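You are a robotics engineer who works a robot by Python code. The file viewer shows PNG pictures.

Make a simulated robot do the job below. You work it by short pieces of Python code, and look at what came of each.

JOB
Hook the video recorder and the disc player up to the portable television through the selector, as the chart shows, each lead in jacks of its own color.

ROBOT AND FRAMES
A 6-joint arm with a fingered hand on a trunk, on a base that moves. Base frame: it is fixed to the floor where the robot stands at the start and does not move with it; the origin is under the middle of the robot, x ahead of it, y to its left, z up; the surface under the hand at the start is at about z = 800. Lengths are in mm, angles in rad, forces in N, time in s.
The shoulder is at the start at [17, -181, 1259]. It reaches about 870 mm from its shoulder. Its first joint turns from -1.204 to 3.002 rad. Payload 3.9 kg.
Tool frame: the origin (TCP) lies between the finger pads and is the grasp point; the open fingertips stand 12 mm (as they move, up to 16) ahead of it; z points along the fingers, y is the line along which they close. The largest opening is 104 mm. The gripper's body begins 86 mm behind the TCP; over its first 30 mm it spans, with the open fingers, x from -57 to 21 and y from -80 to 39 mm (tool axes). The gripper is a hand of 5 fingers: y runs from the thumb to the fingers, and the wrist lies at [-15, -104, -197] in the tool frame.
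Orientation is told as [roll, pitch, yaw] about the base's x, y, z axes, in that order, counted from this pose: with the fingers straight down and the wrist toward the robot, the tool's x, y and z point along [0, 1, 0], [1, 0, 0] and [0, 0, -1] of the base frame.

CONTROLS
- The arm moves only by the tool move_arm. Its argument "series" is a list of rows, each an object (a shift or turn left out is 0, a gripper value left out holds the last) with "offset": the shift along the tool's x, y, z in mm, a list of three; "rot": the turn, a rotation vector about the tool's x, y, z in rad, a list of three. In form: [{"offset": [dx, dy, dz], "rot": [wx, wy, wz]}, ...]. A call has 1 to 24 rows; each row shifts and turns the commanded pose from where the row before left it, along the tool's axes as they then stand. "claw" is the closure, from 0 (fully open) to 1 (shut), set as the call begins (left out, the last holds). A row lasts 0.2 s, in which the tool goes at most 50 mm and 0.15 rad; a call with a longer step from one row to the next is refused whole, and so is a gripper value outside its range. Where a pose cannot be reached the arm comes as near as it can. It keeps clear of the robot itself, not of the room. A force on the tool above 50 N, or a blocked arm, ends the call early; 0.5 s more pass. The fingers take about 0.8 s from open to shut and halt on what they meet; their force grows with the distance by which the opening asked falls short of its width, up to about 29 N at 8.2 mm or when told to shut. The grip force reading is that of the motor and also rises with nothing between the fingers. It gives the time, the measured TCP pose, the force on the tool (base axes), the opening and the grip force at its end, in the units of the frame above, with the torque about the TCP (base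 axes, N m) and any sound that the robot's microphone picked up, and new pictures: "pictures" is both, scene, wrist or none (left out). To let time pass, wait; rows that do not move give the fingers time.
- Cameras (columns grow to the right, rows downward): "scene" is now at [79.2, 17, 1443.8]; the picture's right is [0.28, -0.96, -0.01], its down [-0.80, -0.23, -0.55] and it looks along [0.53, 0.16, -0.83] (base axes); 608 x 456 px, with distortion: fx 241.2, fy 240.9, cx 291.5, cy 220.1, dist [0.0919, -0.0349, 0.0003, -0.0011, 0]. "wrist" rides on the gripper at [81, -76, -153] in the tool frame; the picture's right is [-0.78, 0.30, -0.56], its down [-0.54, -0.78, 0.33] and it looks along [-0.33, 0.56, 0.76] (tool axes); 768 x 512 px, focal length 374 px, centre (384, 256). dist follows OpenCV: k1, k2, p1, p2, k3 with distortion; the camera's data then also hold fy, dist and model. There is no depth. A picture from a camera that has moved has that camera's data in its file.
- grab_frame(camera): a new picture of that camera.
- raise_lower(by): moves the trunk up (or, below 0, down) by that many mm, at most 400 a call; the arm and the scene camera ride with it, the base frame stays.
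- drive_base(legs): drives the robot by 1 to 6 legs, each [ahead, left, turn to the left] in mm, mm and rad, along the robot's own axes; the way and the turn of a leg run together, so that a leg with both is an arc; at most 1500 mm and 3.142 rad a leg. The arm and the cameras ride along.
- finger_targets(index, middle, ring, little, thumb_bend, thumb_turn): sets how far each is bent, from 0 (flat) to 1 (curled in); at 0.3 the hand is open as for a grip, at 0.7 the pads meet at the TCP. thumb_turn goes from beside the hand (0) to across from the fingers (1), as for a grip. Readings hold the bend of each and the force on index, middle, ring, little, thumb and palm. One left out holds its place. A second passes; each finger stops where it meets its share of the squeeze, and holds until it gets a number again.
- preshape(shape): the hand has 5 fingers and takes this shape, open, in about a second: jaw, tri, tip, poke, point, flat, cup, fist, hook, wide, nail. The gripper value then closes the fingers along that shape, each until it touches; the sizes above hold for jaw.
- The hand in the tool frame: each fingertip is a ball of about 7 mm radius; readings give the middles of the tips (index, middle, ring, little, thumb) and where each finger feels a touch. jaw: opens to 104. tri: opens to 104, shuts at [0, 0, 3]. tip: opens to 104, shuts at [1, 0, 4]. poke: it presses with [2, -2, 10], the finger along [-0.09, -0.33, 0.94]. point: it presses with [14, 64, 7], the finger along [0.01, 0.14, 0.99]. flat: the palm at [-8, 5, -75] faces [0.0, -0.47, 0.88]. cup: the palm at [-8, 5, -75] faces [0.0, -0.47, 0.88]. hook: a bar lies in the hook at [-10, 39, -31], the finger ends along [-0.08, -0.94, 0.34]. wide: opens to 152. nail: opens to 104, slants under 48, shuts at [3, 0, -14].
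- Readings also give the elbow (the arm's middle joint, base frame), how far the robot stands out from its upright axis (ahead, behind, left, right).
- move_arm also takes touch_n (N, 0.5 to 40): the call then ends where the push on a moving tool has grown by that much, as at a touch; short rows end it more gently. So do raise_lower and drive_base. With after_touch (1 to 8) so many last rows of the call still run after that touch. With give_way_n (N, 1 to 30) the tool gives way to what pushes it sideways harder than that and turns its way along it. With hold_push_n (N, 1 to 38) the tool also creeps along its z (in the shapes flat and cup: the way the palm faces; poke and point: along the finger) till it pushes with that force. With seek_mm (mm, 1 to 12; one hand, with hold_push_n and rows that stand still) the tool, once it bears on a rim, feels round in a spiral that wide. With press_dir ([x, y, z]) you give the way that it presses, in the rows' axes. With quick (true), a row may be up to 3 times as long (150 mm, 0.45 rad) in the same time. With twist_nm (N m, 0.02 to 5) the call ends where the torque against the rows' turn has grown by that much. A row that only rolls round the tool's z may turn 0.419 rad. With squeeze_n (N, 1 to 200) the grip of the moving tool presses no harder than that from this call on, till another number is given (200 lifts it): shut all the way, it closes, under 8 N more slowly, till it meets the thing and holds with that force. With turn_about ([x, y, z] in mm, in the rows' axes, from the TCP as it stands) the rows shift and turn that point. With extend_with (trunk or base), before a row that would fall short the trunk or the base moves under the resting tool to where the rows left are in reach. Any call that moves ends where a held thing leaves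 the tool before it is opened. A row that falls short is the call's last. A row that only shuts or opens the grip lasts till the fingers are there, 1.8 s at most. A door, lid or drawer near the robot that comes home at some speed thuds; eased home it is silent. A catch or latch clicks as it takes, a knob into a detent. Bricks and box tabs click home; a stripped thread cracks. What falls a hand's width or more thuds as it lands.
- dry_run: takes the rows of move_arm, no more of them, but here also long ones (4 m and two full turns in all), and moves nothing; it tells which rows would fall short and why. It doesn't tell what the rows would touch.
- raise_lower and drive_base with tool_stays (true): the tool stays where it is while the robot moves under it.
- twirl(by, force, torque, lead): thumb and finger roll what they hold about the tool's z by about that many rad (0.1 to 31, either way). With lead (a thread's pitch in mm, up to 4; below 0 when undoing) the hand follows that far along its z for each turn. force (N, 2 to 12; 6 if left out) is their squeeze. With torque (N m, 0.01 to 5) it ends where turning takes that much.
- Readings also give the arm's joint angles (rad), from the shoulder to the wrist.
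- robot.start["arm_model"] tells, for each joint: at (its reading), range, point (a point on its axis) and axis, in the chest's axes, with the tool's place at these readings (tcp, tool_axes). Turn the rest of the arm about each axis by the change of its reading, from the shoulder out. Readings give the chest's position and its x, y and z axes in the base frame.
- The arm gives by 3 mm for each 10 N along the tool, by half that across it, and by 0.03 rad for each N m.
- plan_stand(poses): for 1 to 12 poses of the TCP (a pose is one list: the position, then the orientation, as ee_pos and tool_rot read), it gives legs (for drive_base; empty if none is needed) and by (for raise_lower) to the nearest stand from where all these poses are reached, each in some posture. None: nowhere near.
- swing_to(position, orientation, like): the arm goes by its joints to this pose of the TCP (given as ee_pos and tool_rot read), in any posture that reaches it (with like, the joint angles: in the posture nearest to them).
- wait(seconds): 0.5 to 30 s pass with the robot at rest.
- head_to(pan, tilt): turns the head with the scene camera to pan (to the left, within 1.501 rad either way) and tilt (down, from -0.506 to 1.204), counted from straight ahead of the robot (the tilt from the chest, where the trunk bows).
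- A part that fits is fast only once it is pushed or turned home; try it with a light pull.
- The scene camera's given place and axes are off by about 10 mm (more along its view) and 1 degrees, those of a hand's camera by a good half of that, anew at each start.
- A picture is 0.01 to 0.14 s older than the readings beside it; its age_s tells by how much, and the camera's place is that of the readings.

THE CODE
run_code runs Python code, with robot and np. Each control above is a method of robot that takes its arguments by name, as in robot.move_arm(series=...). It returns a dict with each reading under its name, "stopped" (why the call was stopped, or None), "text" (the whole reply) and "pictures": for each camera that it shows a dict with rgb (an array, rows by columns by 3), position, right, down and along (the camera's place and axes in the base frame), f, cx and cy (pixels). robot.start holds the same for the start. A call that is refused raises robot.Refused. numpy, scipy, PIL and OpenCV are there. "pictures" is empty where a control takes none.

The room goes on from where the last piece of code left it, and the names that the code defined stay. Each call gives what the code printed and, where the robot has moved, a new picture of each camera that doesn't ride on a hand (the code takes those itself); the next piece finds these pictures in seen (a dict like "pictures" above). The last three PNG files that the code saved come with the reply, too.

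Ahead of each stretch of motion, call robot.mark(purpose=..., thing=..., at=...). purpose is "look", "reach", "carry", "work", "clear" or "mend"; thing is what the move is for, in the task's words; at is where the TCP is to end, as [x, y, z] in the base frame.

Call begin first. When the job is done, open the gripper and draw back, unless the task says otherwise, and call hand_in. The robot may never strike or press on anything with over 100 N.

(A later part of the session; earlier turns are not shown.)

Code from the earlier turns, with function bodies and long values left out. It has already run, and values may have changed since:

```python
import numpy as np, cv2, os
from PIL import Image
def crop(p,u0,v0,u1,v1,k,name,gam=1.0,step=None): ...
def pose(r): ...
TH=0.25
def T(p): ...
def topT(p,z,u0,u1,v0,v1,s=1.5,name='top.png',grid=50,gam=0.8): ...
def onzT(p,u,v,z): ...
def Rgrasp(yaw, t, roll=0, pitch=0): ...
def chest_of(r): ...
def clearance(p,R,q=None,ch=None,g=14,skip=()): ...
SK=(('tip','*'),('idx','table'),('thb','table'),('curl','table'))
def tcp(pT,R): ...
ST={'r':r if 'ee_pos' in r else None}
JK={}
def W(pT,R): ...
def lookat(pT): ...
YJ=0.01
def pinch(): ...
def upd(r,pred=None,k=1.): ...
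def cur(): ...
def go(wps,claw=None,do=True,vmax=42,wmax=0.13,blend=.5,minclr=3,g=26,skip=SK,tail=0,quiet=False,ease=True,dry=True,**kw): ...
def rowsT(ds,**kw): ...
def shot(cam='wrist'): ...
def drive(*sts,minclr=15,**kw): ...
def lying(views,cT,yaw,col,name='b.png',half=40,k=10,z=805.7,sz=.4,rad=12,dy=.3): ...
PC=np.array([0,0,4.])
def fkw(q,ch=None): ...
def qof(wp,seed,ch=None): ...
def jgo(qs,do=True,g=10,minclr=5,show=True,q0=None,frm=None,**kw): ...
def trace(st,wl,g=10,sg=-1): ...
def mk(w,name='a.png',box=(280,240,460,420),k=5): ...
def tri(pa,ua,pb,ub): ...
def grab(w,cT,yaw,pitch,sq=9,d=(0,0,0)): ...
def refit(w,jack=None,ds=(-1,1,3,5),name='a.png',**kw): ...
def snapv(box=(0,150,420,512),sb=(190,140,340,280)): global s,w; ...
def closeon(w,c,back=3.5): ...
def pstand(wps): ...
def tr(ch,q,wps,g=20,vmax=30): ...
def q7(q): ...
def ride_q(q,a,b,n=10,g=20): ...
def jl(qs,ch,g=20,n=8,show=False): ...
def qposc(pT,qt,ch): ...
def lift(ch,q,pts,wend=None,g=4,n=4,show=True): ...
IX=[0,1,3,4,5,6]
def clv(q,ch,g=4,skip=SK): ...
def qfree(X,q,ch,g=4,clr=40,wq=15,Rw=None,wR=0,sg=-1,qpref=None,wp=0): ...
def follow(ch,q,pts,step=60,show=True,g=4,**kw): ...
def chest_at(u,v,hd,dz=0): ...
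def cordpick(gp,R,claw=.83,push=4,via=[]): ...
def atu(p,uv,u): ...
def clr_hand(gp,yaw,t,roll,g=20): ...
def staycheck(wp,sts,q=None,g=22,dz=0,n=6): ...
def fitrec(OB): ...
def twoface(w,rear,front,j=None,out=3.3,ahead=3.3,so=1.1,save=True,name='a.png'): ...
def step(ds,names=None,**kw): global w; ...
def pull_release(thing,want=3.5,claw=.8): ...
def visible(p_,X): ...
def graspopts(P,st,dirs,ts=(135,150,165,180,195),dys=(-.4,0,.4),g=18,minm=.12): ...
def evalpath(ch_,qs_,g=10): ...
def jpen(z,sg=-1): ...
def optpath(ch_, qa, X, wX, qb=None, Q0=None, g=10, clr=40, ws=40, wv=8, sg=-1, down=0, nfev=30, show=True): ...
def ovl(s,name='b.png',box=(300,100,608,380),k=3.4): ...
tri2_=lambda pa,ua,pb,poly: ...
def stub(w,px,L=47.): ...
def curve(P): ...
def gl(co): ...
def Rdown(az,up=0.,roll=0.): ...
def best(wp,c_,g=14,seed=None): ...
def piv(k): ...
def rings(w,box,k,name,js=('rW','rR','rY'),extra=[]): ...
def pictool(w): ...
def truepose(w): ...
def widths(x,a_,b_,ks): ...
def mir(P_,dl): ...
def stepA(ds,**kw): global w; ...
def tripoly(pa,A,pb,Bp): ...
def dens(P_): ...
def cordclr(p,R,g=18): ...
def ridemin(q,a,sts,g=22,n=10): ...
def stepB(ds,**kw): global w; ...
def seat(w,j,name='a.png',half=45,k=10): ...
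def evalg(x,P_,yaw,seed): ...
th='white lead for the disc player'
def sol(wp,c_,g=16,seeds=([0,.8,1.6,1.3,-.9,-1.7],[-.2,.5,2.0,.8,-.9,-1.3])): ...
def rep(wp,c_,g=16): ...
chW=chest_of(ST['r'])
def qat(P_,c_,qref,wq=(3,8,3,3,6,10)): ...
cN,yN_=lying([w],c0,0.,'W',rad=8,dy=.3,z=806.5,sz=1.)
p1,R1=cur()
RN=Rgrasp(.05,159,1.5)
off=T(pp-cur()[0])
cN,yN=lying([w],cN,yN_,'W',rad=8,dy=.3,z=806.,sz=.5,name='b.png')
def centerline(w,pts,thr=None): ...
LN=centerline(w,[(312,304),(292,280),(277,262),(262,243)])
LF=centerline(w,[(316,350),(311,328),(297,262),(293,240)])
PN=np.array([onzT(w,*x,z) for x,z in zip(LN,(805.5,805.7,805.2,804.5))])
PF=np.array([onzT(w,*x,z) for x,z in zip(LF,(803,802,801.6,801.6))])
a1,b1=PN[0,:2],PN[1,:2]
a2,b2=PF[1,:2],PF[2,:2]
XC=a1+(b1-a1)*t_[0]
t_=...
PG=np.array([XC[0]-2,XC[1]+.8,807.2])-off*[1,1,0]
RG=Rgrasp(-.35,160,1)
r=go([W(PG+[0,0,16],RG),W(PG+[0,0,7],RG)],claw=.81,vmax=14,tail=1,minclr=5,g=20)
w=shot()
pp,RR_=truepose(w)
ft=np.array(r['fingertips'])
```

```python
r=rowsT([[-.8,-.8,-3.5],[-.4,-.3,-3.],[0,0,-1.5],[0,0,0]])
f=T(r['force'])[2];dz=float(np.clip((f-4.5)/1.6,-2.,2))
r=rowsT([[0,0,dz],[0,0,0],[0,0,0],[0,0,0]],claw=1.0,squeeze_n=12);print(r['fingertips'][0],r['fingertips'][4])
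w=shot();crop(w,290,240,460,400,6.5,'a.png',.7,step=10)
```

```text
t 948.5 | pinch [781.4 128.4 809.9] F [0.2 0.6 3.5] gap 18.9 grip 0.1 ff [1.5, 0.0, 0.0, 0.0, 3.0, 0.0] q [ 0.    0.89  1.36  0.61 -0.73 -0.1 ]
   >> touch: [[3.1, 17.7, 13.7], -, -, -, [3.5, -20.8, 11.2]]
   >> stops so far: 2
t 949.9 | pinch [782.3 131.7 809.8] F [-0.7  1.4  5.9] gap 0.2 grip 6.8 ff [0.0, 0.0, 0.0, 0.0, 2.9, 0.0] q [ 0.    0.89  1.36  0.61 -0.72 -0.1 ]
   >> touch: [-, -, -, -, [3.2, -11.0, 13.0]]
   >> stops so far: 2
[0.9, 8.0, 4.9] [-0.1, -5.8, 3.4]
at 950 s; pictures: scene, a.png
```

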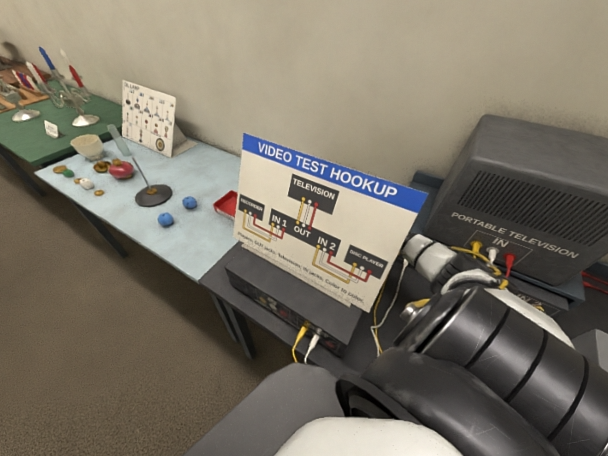

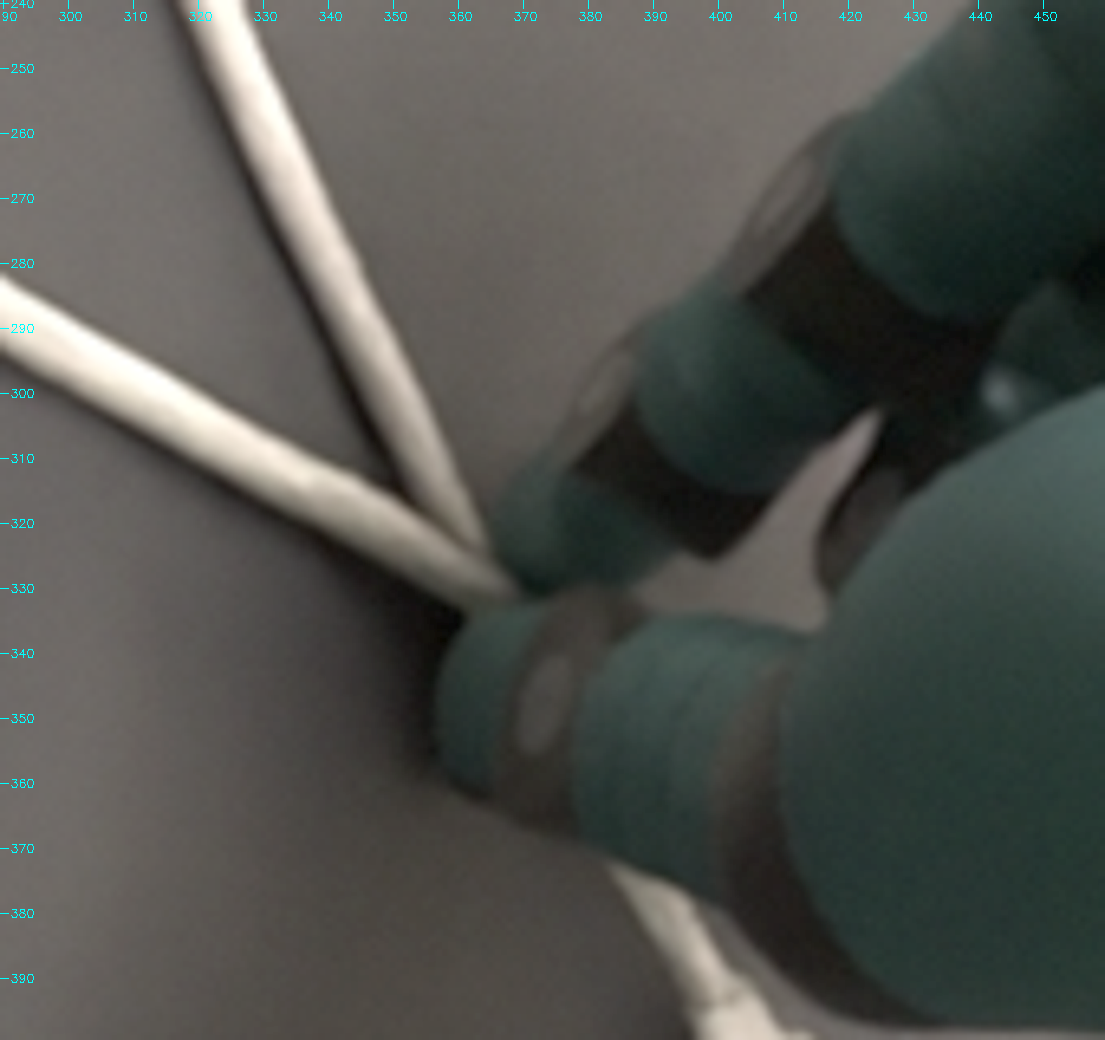

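```python
robot.mark(purpose='carry',thing=th,at=tcp([480,-650,900],RG).tolist())
r=rowsT([[0,0,3],[0,0,5],[0,0,9],[0,0,12],[0,0,12],[0,0,6]]);print(r['fingertips'][0],r['fingertips'][4])
w=shot();Image.fromarray(w['rgb']).save('a.png')
```

```text
t 952.0 | pinch [782.5 128.7 854.1] F [ 0.9  0.5 -1.4] gap 0.2 grip 5.2 ff [1.0, 0.1, 0.1, 0.0, 0.5, 0.0] q [-0.07  1.03  1.48  0.67 -0.77  0.02]
   >> touch: [[-2.3, 2.6, 8.1], -, -, -, [-5.2, 0.5, 7.4]]
   >> stops so far: 2
[2.2, 4.5, 4.0] [-1.1, -5.3, 3.3]
at 952 s; pictures: scene, a.png
```

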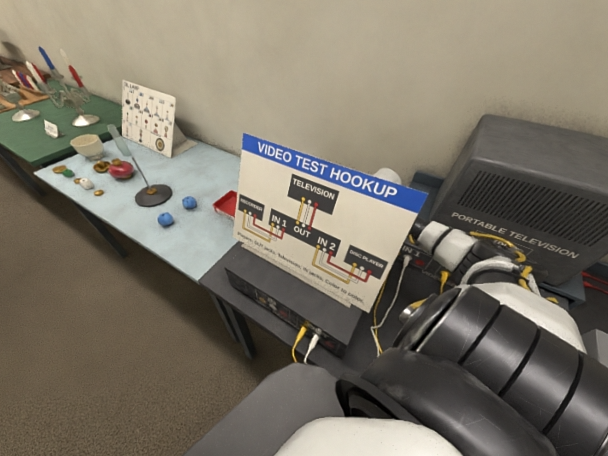

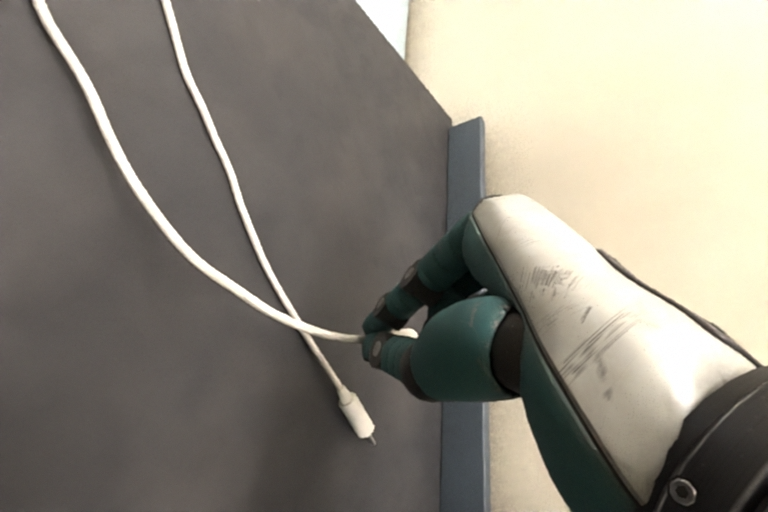

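```python
ST['est']=pose(ST['r']);qa=qof(cur(),ST['r']['joint angles'])
qL=qat([705,115,1535],chW,[1.35,1.28,1.55,1.7,-1.55,-1.2])
P0_=pinch();XL=np.array([P0_+(np.array([705,130,1535])-P0_)*k for k in np.linspace(0,1,12)[1:-1]])
QL=optpath(chW,qa,XL,np.array([[.3,.3,1]]*10),qb=qL,g=10,clr=45,ws=60,wv=25,nfev=40,show=False)
print([(fkw(q,chW)[1].T@[0,0,-1.]).round(1).tolist() for q in QL])
r=jgo(QL[:3],g=10,vmax=24,blend=.5,show=False,minclr=20);print(r['fingertips'][0],r['fingertips'][4])
w=shot();Image.fromarray(w['rgb']).save('a.png')
```

```text
[[0.2, 0.1, 1.0], [0.1, 0.1, 1.0], [0.1, 0.2, 1.0], [0.0, 0.1, 1.0], [0.0, 0.0, 1.0], [0.1, -0.1, 1.0], [0.3, -0.2, 1.0], [0.4, -0.3, 0.9], [0.6, -0.3, 0.7], [0.8, -0.4, 0.5]]
rows 10 [(33.0, 'elbow', 'chart', 5), (40.0, 'elbow', 'tv', 6), (79.0, 'cam', 'rec', 0), (114.0, 'thb', 'shelf', 2)]
t 954.5 | pinch [ 763.4  132.8 1039.2] F [ 0.7 -0.2 -0.3] gap 0.2 grip 5.2 ff [0.9, 0.0, 0.0, 0.1, 0.6, 0.0] q [ 0.29  1.34  1.49  1.35 -1.32 -0.18]
   >> touch: [[-2.7, 3.1, 8.2], -, -, -, [-5.1, 0.4, 7.1]]
   >> stops so far: 2
[2.4, 5.0, 4.9] [-1.1, -5.3, 3.3]
at 955 s; pictures: scene, a.png
```

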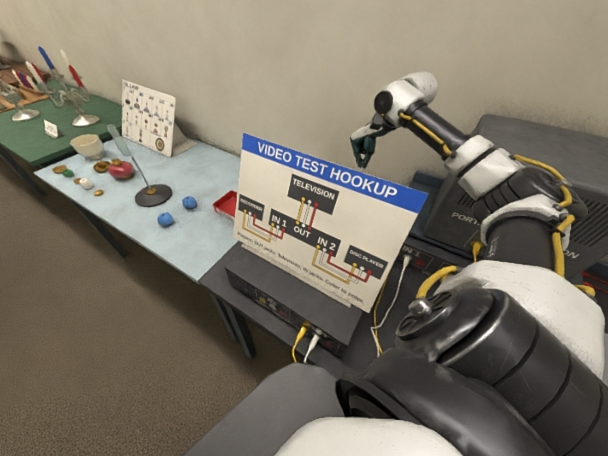

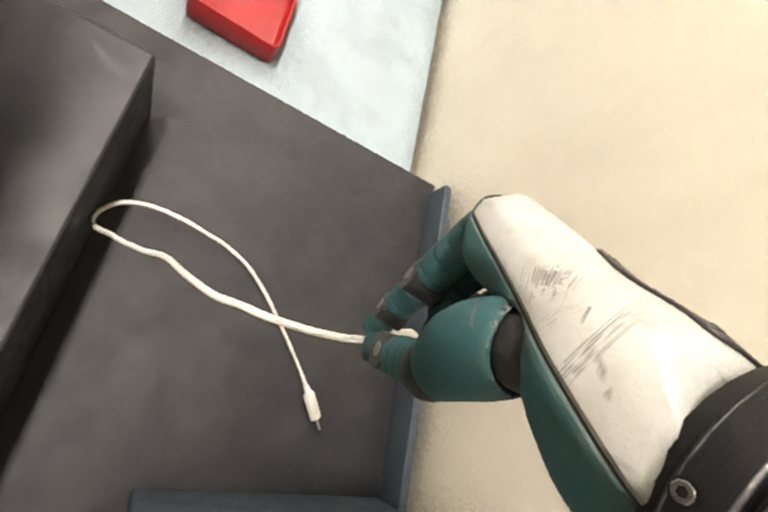

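```python
r=jgo(QL[3:]+[qL],g=10,vmax=30,blend=.5,show=False,minclr=20);ST['est']=pose(r);print(r['fingertips'][0],r['fingertips'][4])
w=shot();s=shot('scene');Image.fromarray(w['rgb']).save('a.png');crop(s,280,0,480,260,4,'b.png',.9)
```

```text
rows 19 [(39.0, 'elbow', 'chart', 0), (43.0, 'elbow', 'tv', 0), (145.0, 'palm', 'wallB', 0)]
t 959.5 | pinch [ 702.9  114.9 1534.3] F [ 0.5  0.2 -1.3] gap 0.2 grip 5.3 ff [0.7, 0.0, 0.1, 0.0, 0.6, 0.0] q [ 1.51  1.28  1.52  1.61 -1.52 -1.19]
   >> touch: [[-2.6, 3.3, 7.8], -, -, -, [-5.0, 0.4, 7.4]]
   >> stops so far: 2
[1.6, 4.8, 3.9] [-1.1, -5.3, 3.3]
at 960 s; pictures: scene, a.png, b.png
```

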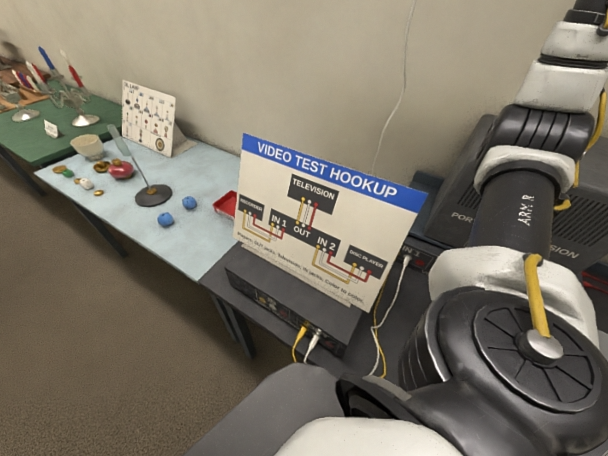

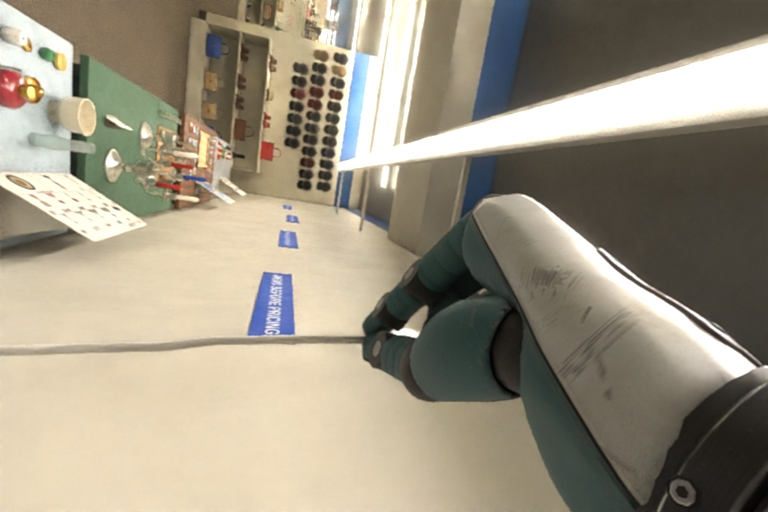

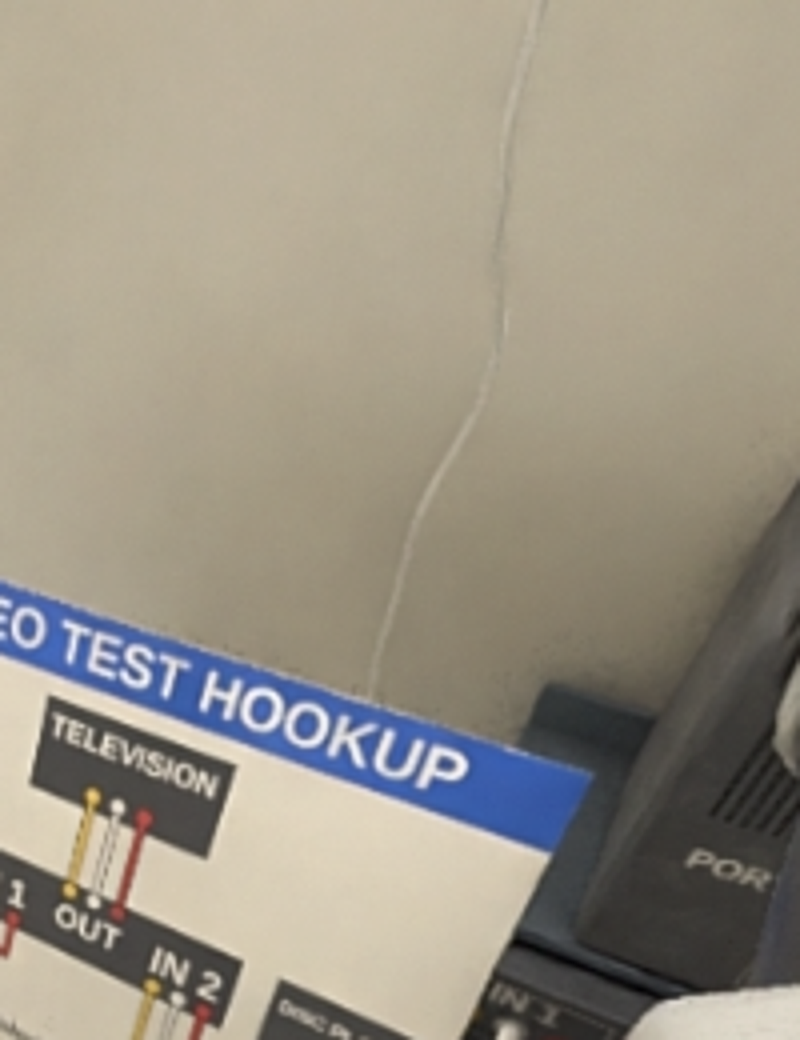

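```python
x_,y_,h_=ST['r']['robot x, y, heading'];a0=np.r_[T([x_,y_,0])[:2],h_-TH];stM=(-160,-235,.85);q_=np.array(ST['r']['joint angles'])
print([T(fkw(q_,chest_at(*(a0+(np.array(stM)-a0)*k)))[0])[:2].round(0).tolist() for k in np.linspace(0,1,9)])
r=drive(stM,minclr=20);ST['est']=pose(r)
w=shot();s=shot('scene');Image.fromarray(w['rgb']).save('a.png');print(r['fingertips'][0],r['fingertips'][4])
stD=(-170,-330,.05);staycheck(cur(),[stD],g=8)
```

```text
[[693.0, 120.0], [676.0, 67.0], [658.0, 14.0], [638.0, -39.0], [617.0, -92.0], [594.0, -146.0], [569.0, -200.0], [542.0, -254.0], [513.0, -307.0]]
ride (93.0, 'elbow', 'chart')
t 965.3 | pinch [ 526.5 -308.2 1534.8] F [ 0.6  0.5 -0.5] gap 0.2 grip 4.9 ff [0.7, 0.1, 0.0, 0.1, 0.5, 0.0] q [ 1.51  1.28  1.52  1.61 -1.52 -1.19]
   >> touch: [[-2.2, 3.1, 7.8], -, -, -, [-5.4, 0.2, 6.8]]
   >> stops so far: 2
   base [-158. -236.] 0.863
[1.6, 4.8, 3.9] [-1.1, -5.3, 3.3]
[-158.4  -236.36    0.86] 0.0 [ 1.49  1.32  1.5   1.63 -1.49 -1.21] 0.51 (279.0, 'wrist', 'wallR')
[-160.72 -255.09    0.7 ] 0.0 [ 1.56  0.98  1.46  1.45 -1.54 -1.23] 0.46 (279.0, 'wrist', 'wallR')
[-163.04 -273.82    0.54] 0.0 [ 1.6   0.68  1.38  1.32 -1.55 -1.29] 0.46 (279.0, 'wrist', 'wallR')
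[-165.36 -292.54    0.38] 0.0 [ 1.65  0.42  1.24  1.22 -1.51 -1.38] 0.49 (279.0, 'wrist', 'wallR')
[-167.68 -311.27    0.21] 0.0 [ 1.72  0.19  1.04  1.17 -1.45 -1.49] 0.56 (279.0, 'wrist', 'wallR')
[-170.   -330.      0.05] 0.0 [ 1.85 -0.    0.72  1.18 -1.34 -1.66] 0.4 (279.0, 'wrist', 'wallR')
at 966 s; pictures: scene, a.png
```

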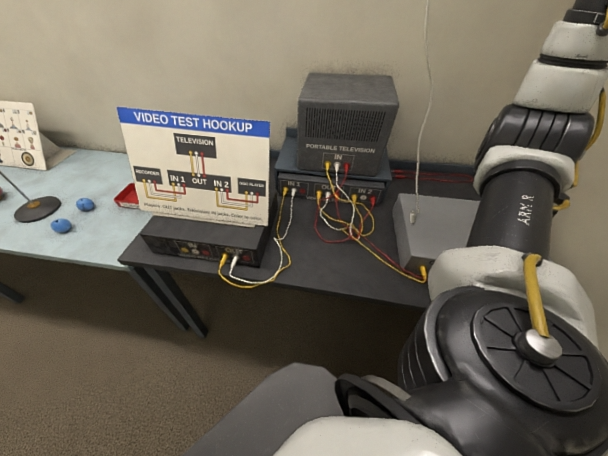

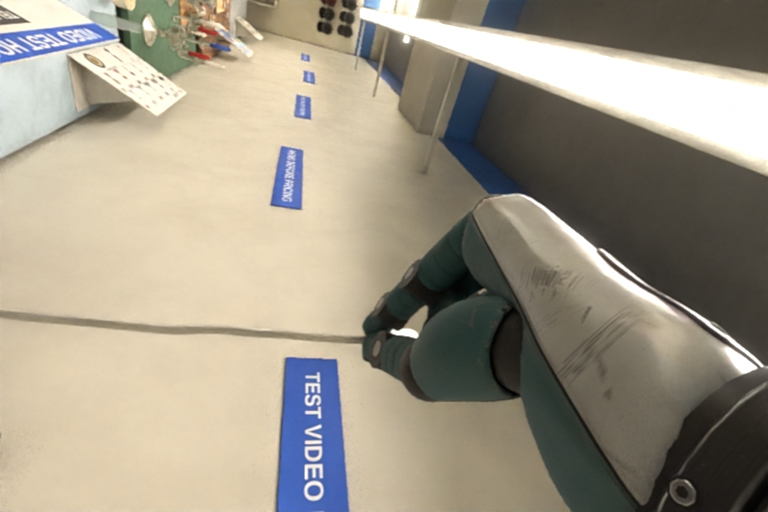

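```python
s1=s
r=drive(stD,tool_stays=True);ST['est']=pose(r)
r=robot.head_to(**lookat([520,-560,1000]));upd(r);s=shot('scene');crop(s1,385,190,445,245,14,'a.png',.9,step=10);crop(s,0,0,608,456,2,'b.png',.9,step=50)
```

```text
t 976.0 | pinch [ 525.9 -314.  1536.2] F [ 0.3 -0.1  0.2] gap 0.2 grip 5.6 ff [0.8, 0.1, 0.0, 0.1, 0.5, 0.0] q [ 1.84 -0.01  0.74  1.17 -1.34 -1.64]
   >> touch: [[-3.1, 3.1, 7.5], -, -, -, [-5.1, -0.4, 7.3]]
   >> stops so far: 2
   base [-168. -331.] 0.037
at 977 s; pictures: scene, a.png, b.png
```

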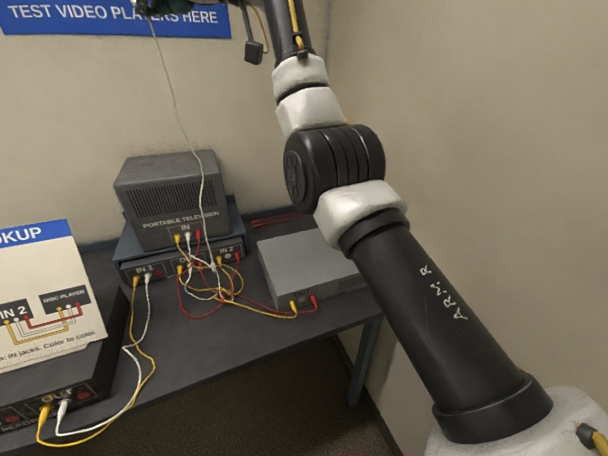

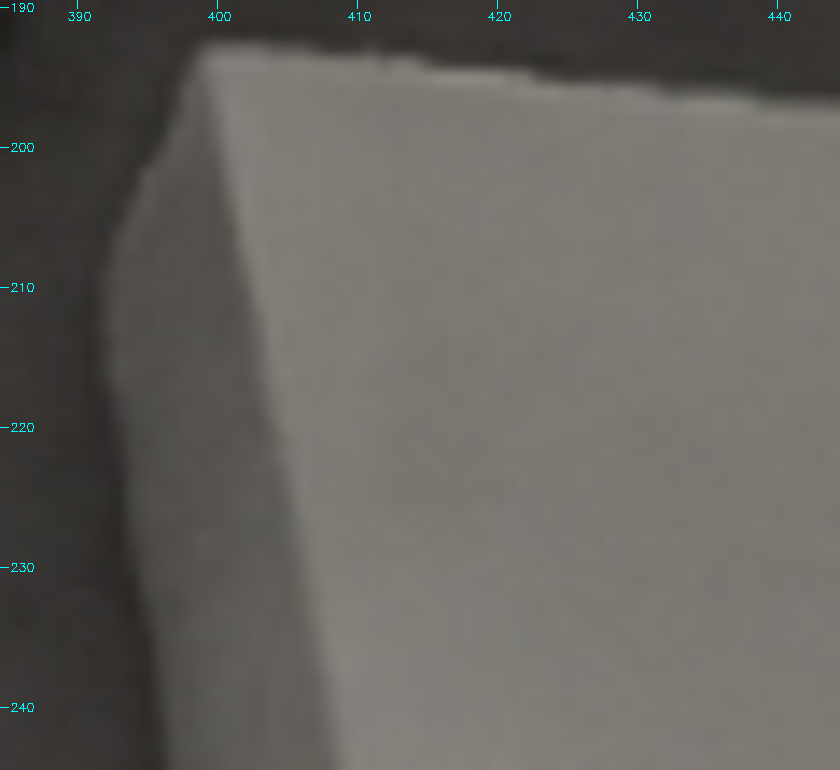

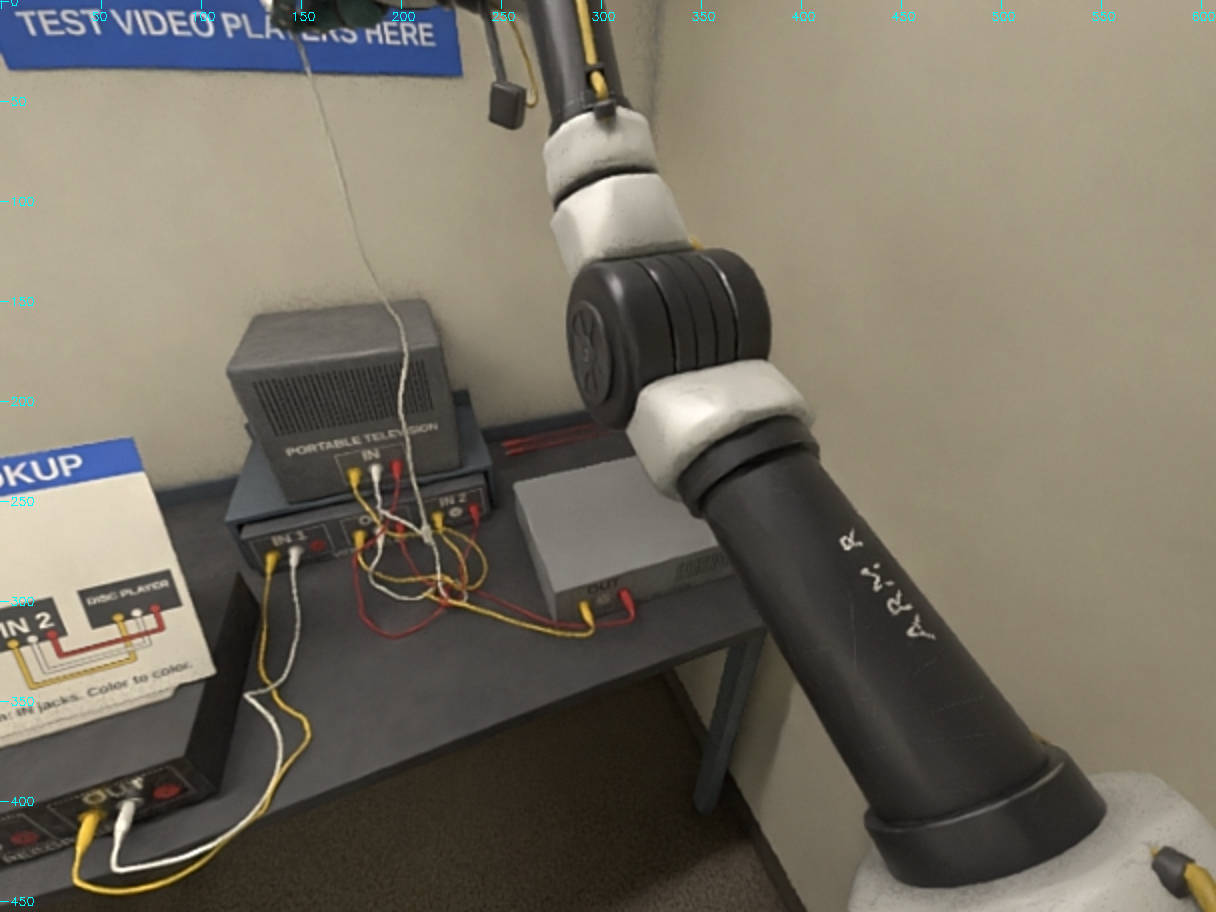

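```python
crop(s,190,235,240,290,14,'a.png',.9,step=10)
for z in(920,940,960,980): print(z,onzT(s,213,266.5,z).round(0))
print(pinch(),[onzT(s,*x,888).round(0) for x in((257.5,241),(278,296))])
im=crop(s1,340,120,460,260,6,'b.png',.9,step=10)
```

```text
920 [ 549. -313.  920.]
940 [ 527. -315.  940.]
960 [ 504. -316.  960.]
980 [ 482. -318.  980.]
[ 525.847 -314.174 1536.354] [array([ 666., -482.,  888.]), array([ 390., -480.,  888.])]
at 977 s; pictures: a.png, b.png
```

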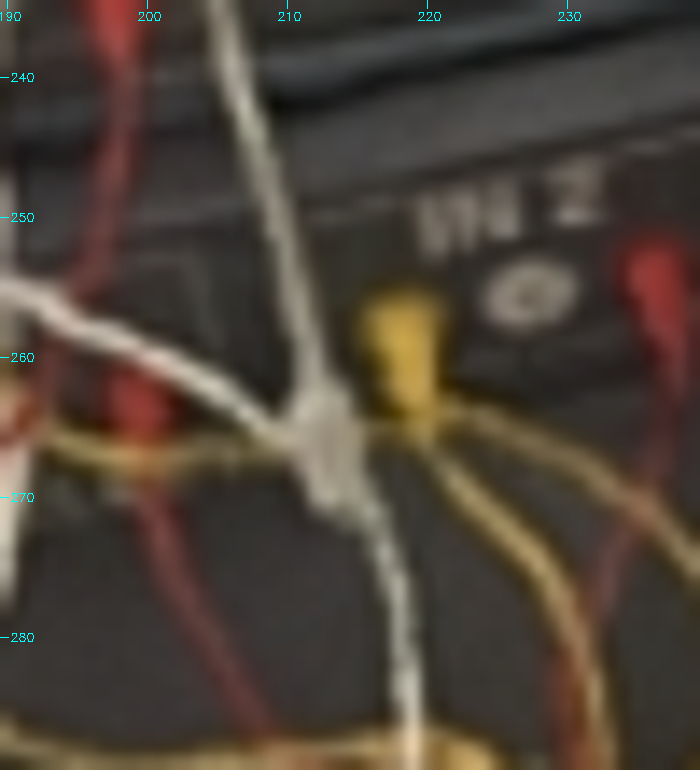

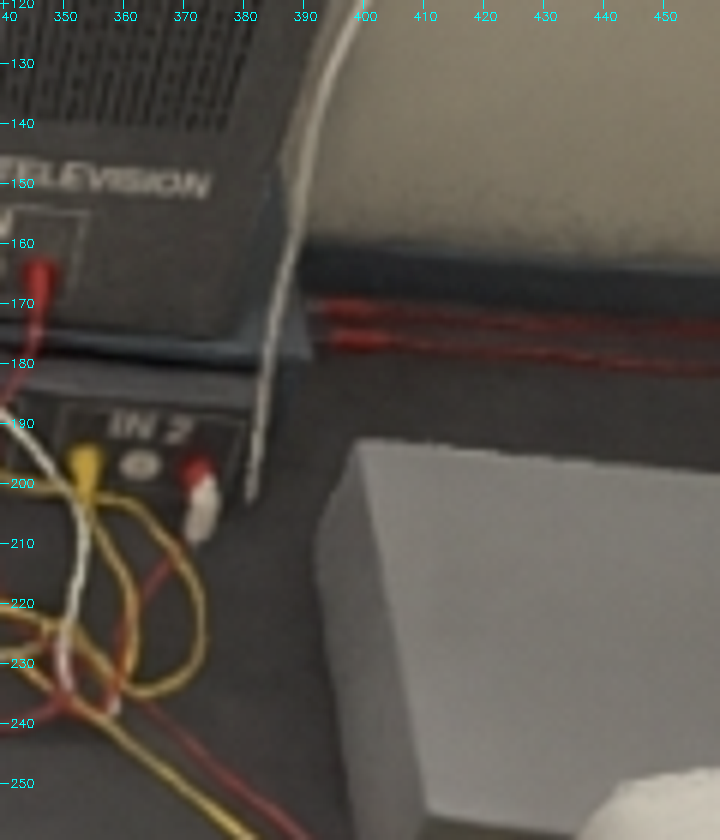

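```python
chD=chest_of(ST['r']);ST['est']=pose(ST['r']);qa=qof(cur(),ST['r']['joint angles'])
XS=np.array([(545,-370,1550),(585,-450,1550),(628,-520,1540),(640,-532,1518),(612,-533,1490),(555,-532,1462),(480,-530,1410),(415,-528,1345),(350,-527,1280),(290,-530,1210),(245,-560,1130),(232,-620,1055),(268,-668,990),(345,-672,942),(420,-662,912)],float)
wS=np.array([[.5,.5,1]]*2+[[1,1,1]]*4+[[.7,.7,1]]*4+[[.4,.4,.8]]*3+[[1,1,1]]*2)
RE=Rgrasp(-.1,155,-3);qb=sol(W((465,-657,900),RE),chD);print(qb[IX].round(2),clearance(*fkw(qb,chD),qb,chD,10,SK)[:2])
QS=optpath(chD,qa,XS,wS,qb=qb,g=10,clr=45,ws=60,wv=25,nfev=60)
print([(fkw(q,chD)[1].T@[0,0,-1.]).round(1).tolist() for q in QS])
```

```text
[ 0.78  0.43  1.1   0.95 -1.52 -1.7 ] [(16.0, 'idx', 'disc'), (58.0, 'wrist', 'wallR')]
    [ 554. -369. 1551.] [ 1.82  0.07  0.73  1.22 -1.2  -1.59] z [ 0.9  0.5 -0.2] (234.0, 'wrist', 'wallR')
    [ 594. -449. 1551.] [ 1.78  0.16  0.71  1.24 -1.01 -1.55] z [ 0.9  0.3 -0.2] (189.0, 'wrist', 'wallR')
    [ 626. -519. 1539.] [ 1.72  0.22  0.71  1.25 -0.8  -1.51] z [ 1.   0.2 -0.1] (163.0, 'wrist', 'wallR')
    [ 635. -532. 1516.] [ 1.62  0.24  0.79  1.31 -0.71 -1.44] z [ 1.   0.2 -0.1] (161.0, 'wrist', 'wallR')
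    [ 611. -533. 1490.] [ 1.49  0.29  0.97  1.41 -0.79 -1.35] z [ 0.9  0.3 -0.1] (139.0, 'wrist', 'wallR')
    [ 555. -532. 1462.] [ 1.35  0.4   1.21  1.54 -0.96 -1.24] z [ 0.9  0.5 -0.2] (102.0, 'wrist', 'wallR')
    [ 483. -530. 1410.] [ 1.2   0.54  1.46  1.66 -1.17 -1.12] z [ 0.8  0.5 -0.3] (71.0, 'wrist', 'wallR')
    [ 414. -528. 1345.] [ 1.07  0.67  1.68  1.75 -1.36 -1.02] z [ 0.7  0.5 -0.5] (63.0, 'wrist', 'wallR')
    [ 349. -526. 1280.] [ 0.96  0.77  1.88  1.82 -1.53 -0.94] z [ 0.6  0.4 -0.7] (70.0, 'elbow', 'wallR')
    [ 292. -530. 1209.] [ 0.83  0.84  2.05  1.86 -1.68 -0.88] z [ 0.4  0.3 -0.9] (53.0, 'elbow', 'wallR')
    [ 260. -556. 1128.] [ 0.66  0.89  2.12  1.82 -1.79 -0.87] z [ 0.3  0.1 -1. ] (43.0, 'elbow', 'wallR')
    [ 259. -605. 1052.] [ 0.5   0.9   2.05  1.67 -1.83 -0.93] z [ 0.2 -0.  -1. ] (39.0, 'elbow', 'wallR')
    [ 283. -661.  989.] [ 0.42  0.86  1.87  1.47 -1.8  -1.07] z [ 0.1 -0.1 -1. ] (48.0, 'elbow', 'wallR')
    [ 344. -671.  943.] [ 0.48  0.7   1.65  1.26 -1.7  -1.26] z [ 0.2 -0.1 -1. ] (43.0, 'wrist', 'wallR')
    [ 418. -662.  920.] [ 0.63  0.54  1.38  1.1  -1.59 -1.48] z [ 0.4 -0.1 -0.9] (38.0, 'idx', 'disc')
[[0.8, -0.5, 0.2], [0.7, -0.7, 0.2], [0.6, -0.8, 0.1], [0.5, -0.8, 0.1], [0.5, -0.9, 0.1], [0.5, -0.8, 0.2], [0.6, -0.7, 0.3], [0.6, -0.6, 0.5], [0.6, -0.4, 0.7], [0.5, -0.2, 0.9], [0.3, -0.1, 1.0], [0.2, 0.0, 1.0], [0.1, 0.1, 1.0], [0.2, 0.1, 1.0], [0.4, 0.0, 0.9]]
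at 977 s; pictures: none, as the robot has not moved
```

```python
robot.mark(purpose='carry',thing=th,at=fkw(qb,chD)[0].tolist())
r=jgo(QS[:8],g=10,vmax=19,wmax=.1,jmax=.14,blend=.5,show=False,minclr=20)
w=shot();s=shot('scene');Image.fromarray(w['rgb']).save('a.png');crop(s,200,170,400,340,5,'b.png',.9,step=20)
```

```text
rows 30 [(63.0, 'wrist', 'wallR', 26), (311.0, 'elbow', 'disc', 23), (327.0, 'elbow', 'p_dR', 23), (329.0, 'elbow', 'table', 27)]
t 985.0 | pinch [ 412.1 -526.1 1345.1] F [ 0.  -0.3 -0.1] gap 0.2 grip 4.6 ff [0.5, 0.1, 0.1, 0.0, 0.6, 0.0] q [ 1.07  0.65  1.7   1.73 -1.37 -1.  ]
   >> touch: [[-1.8, 2.7, 7.8], -, -, -, [-5.6, -0.1, 7.5]]
   >> stops so far: 2
at 985 s; pictures: scene, a.png, b.png
```

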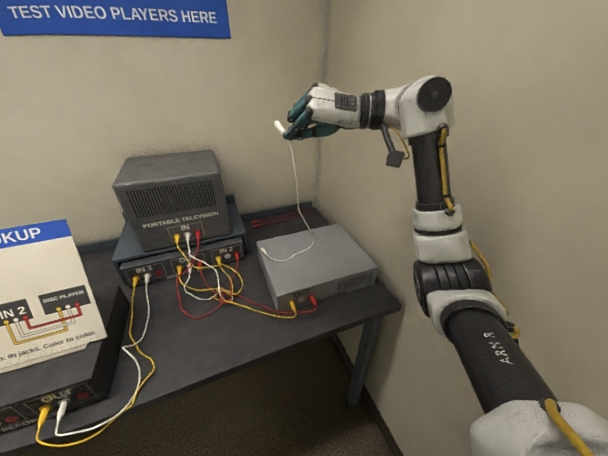

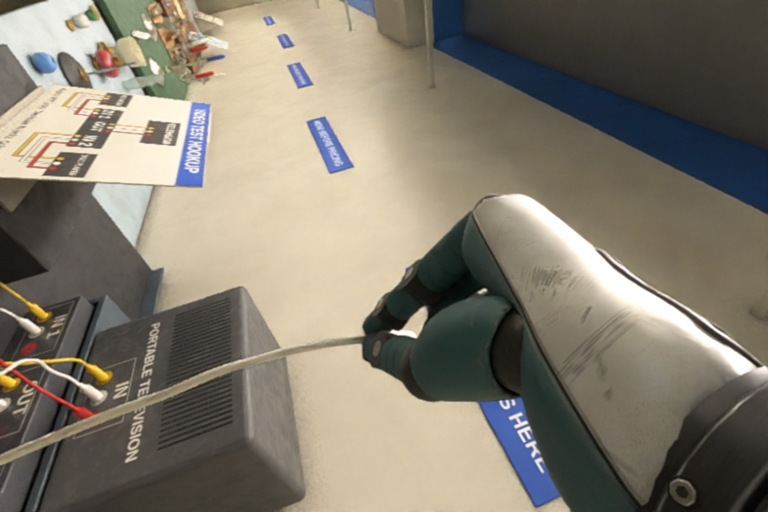

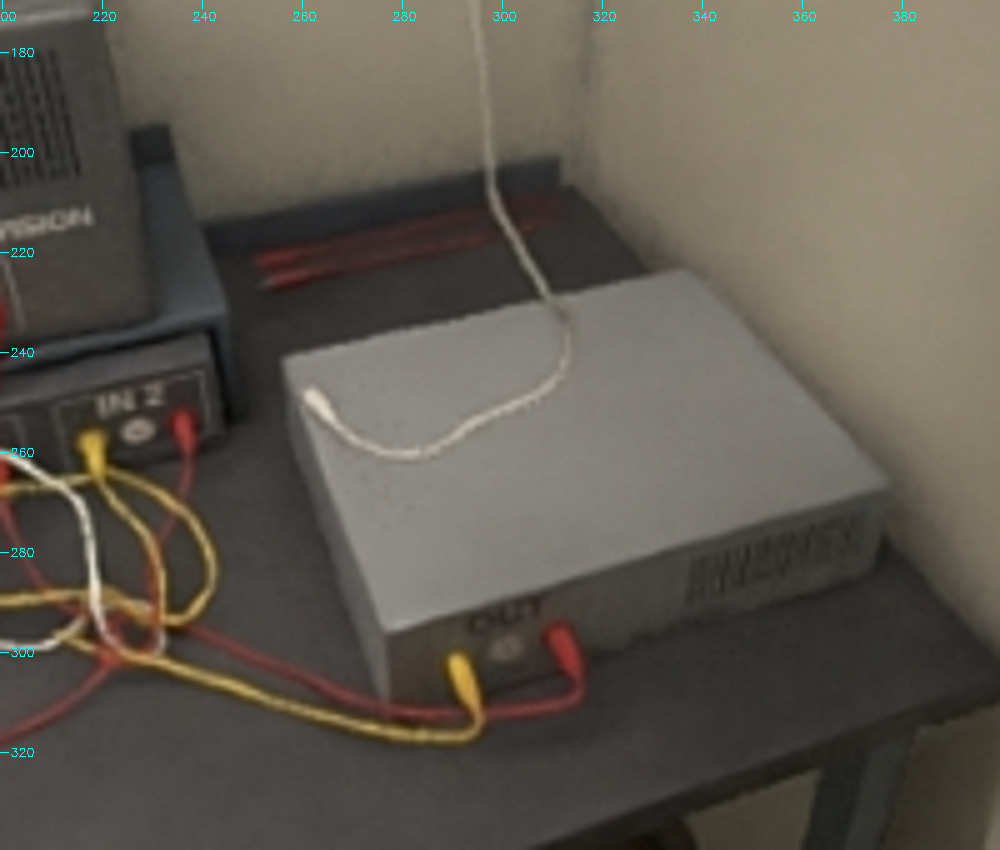

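```python
print(onzT(s,262.5,249.5,894))
r=jgo(QS[8:],g=10,vmax=26,wmax=.11,jmax=.15,blend=.5,show=False,minclr=20)
w=shot();s=shot('scene');Image.fromarray(w['rgb']).save('a.png');crop(s,200,190,420,380,5,'b.png',.9,step=20)
```

```text
[ 603.379 -487.728  894.   ]
rows 25 [(37.0, 'idx', 'disc', 24), (39.0, 'elbow', 'wallR', 13), (92.0, 'idx', 'p_dR', 24), (287.0, 'idx', 'p_dY', 11)]
t 991.8 | pinch [ 414.9 -664.1  918.5] F [ 0.4  0.5 -0.8] gap 0.2 grip 4.9 ff [0.6, 0.1, 0.0, 0.0, 0.4, 0.0] q [ 0.62  0.54  1.4   1.09 -1.59 -1.46]
   >> touch: [[-1.7, 2.6, 7.7], -, -, -, [-4.0, 0.1, 7.7]]
   >> stops so far: 2
at 992 s; pictures: scene, a.png, b.png
```

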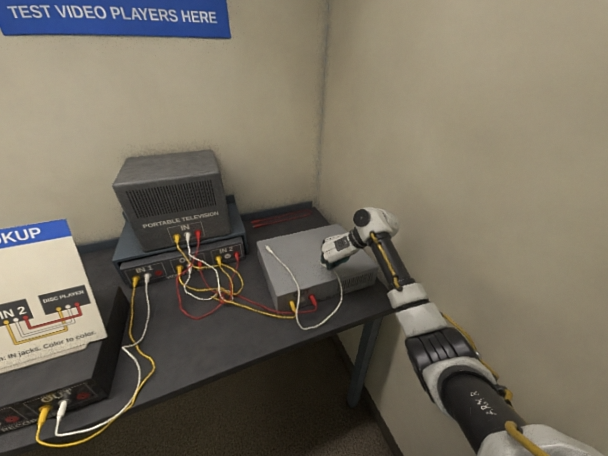

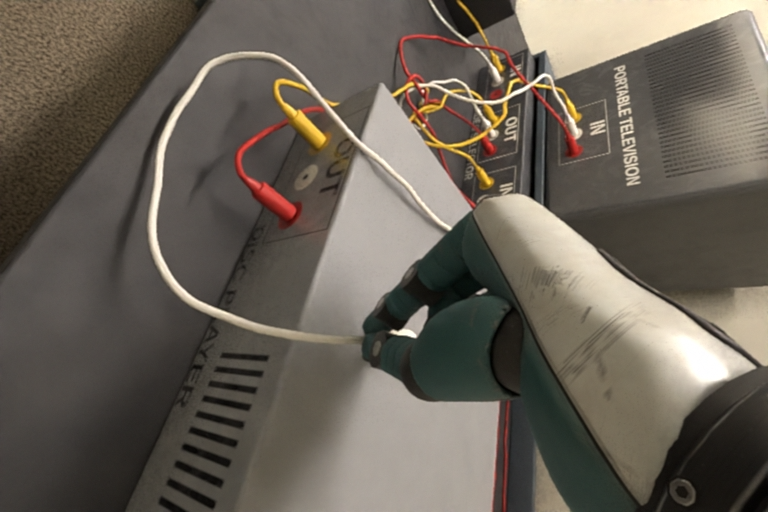

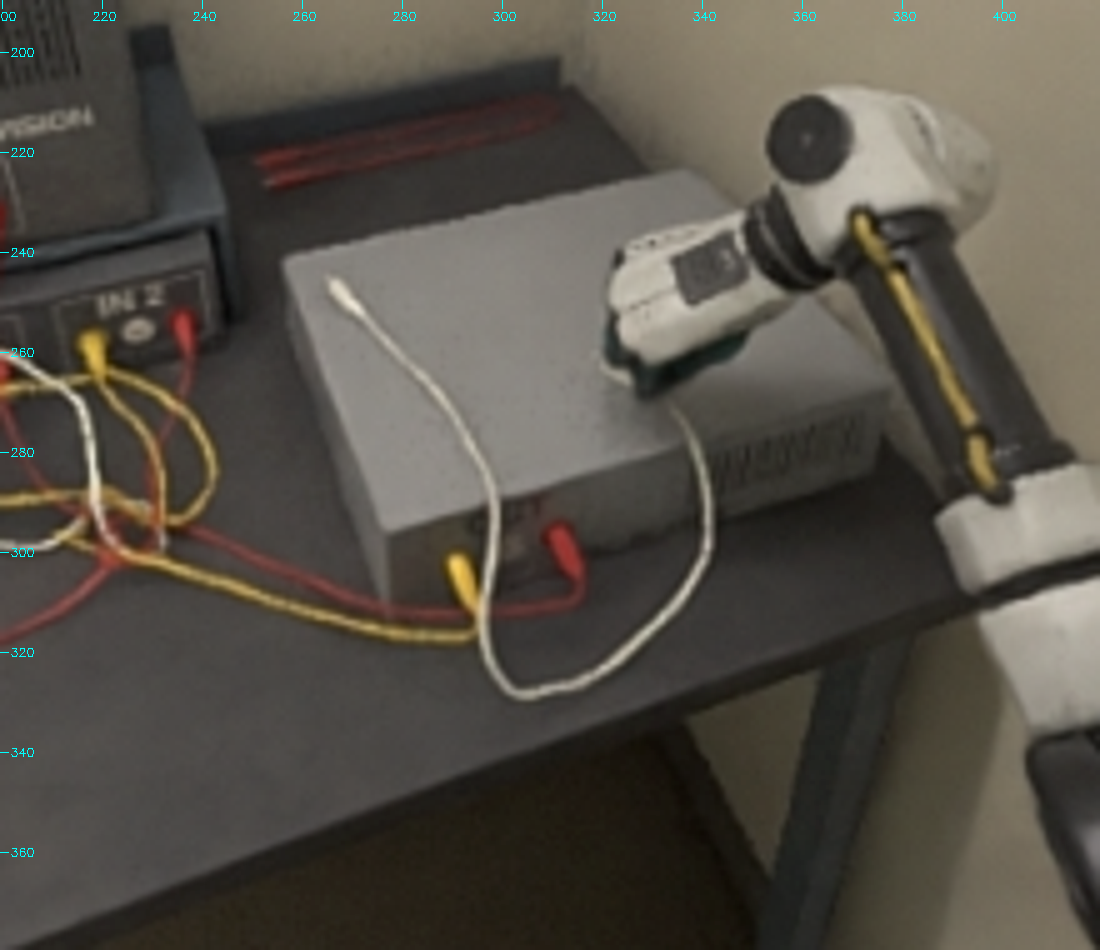

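```python
r=jgo([qb],g=10,vmax=16,blend=.5,show=False,minclr=5);ST['est']=pose(r)
w=shot();crop(w,290,240,460,400,6.5,'a.png',.8,step=10)
PS={'T':W((603,-505,896),Rgrasp(.2,133)),'i2W':W(JK['i2W']-[15,0,0],Rgrasp(YJ,136,0)),'H':W((490,-657,896),Rgrasp(-.1,133)),'mid':W((325,-610,900),Rgrasp(0,135)),'dW':W(JK['dW']-[38,0,0],Rgrasp(YJ,136,0))}
for st_ in[(-100,-250,0),(-100,-230,.1),(-90,-200,0),(-80,-270,.1),(-100,-290,.2)]:
    c_=chest_at(*st_);print(st_)
    for k,wp in PS.items(): print('    ',k,rep(wp,c_))
```

```text
rows 5 [(15.0, 'idx', 'disc', 4), (45.0, 'wrist', 'wallR', 0), (92.0, 'idx', 'p_dR', 0)]
t 993.2 | pinch [ 463.2 -658.8  898.8] F [-0.3 -0.8  2.3] gap 0.2 grip 4.9 ff [2.1, 0.0, 0.0, 0.1, 0.7, 0.1] q [ 0.77  0.43  1.14  0.95 -1.52 -1.68]
   >> touch: [[2.7, 6.6, 11.6], -, -, -, [-5.3, -0.8, 6.0]]
   >> stops so far: 2
(-100, -250, 0)
     T ([1.0, 0.29, 0.64, 1.12, -1.32, -2.38], (159.0, 'wrist', 'wallR'))
     i2W None
     H ([0.42, 0.7, 1.38, 1.41, -1.14, -1.97], (54.0, 'wrist', 'wallR'))
     mid ([-0.46, 1.54, 1.96, 2.38, -0.38, -2.25], (38.0, 'elbow', 'wallR'))
     dW ([-0.17, 0.84, 1.94, 1.44, -0.85, -1.8], (78.0, 'palm', 'table'))
(-100, -230, 0.1)
     T ([0.88, 0.45, 0.8, 1.23, -1.34, -2.32], (159.0, 'wrist', 'wallR'))
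     i2W None
     H ([0.26, 0.92, 1.38, 1.65, -0.99, -2.0], (54.0, 'wrist', 'wallR'))
     mid None
     dW ([-0.43, 1.22, 1.94, 1.85, -0.45, -1.95], (78.0, 'palm', 'table'))
(-90, -200, 0)
     T None
     i2W None
     H ([0.46, 0.78, 1.23, 1.53, -1.17, -2.1], (54.0, 'wrist', 'wallR'))
     mid None
     dW ([-0.23, 1.03, 1.85, 1.73, -0.75, -1.98], (78.0, 'palm', 'table'))
(-80, -270, 0.1)
     T ([0.7, 0.41, 1.13, 1.2, -1.32, -2.13], (159.0, 'wrist', 'wallR'))
     i2W ([0.87, 0.05, 0.76, 0.81, -0.97, -2.03], (48.0, 'palm', 'p_tvR'))
     H ([0.11, 0.95, 1.6, 1.6, -0.87, -1.85], (54.0, 'wrist', 'wallR'))
     mid None
     dW ([-0.51, 1.14, 2.08, 1.5, -0.41, -1.67], (48.0, 'elbow', 'wallR'))
(-100, -290, 0.2)
     T ([0.65, 0.5, 1.15, 1.25, -1.26, -2.09], (159.0, 'wrist', 'wallR'))
     i2W ([0.88, 0.13, 0.73, 0.84, -0.93, -2.0], (48.0, 'palm', 'p_tvR'))
     H ([-0.04, 1.1, 1.63, 1.71, -0.68, -1.81], (51.0, 'elbow', 'wallR'))
     mid None
     dW ([-0.67, 1.27, 2.1, 1.3, -0.17, -1.4], (18.0, 'elbow', 'wallR'))
at 993 s; pictures: scene, a.png
```

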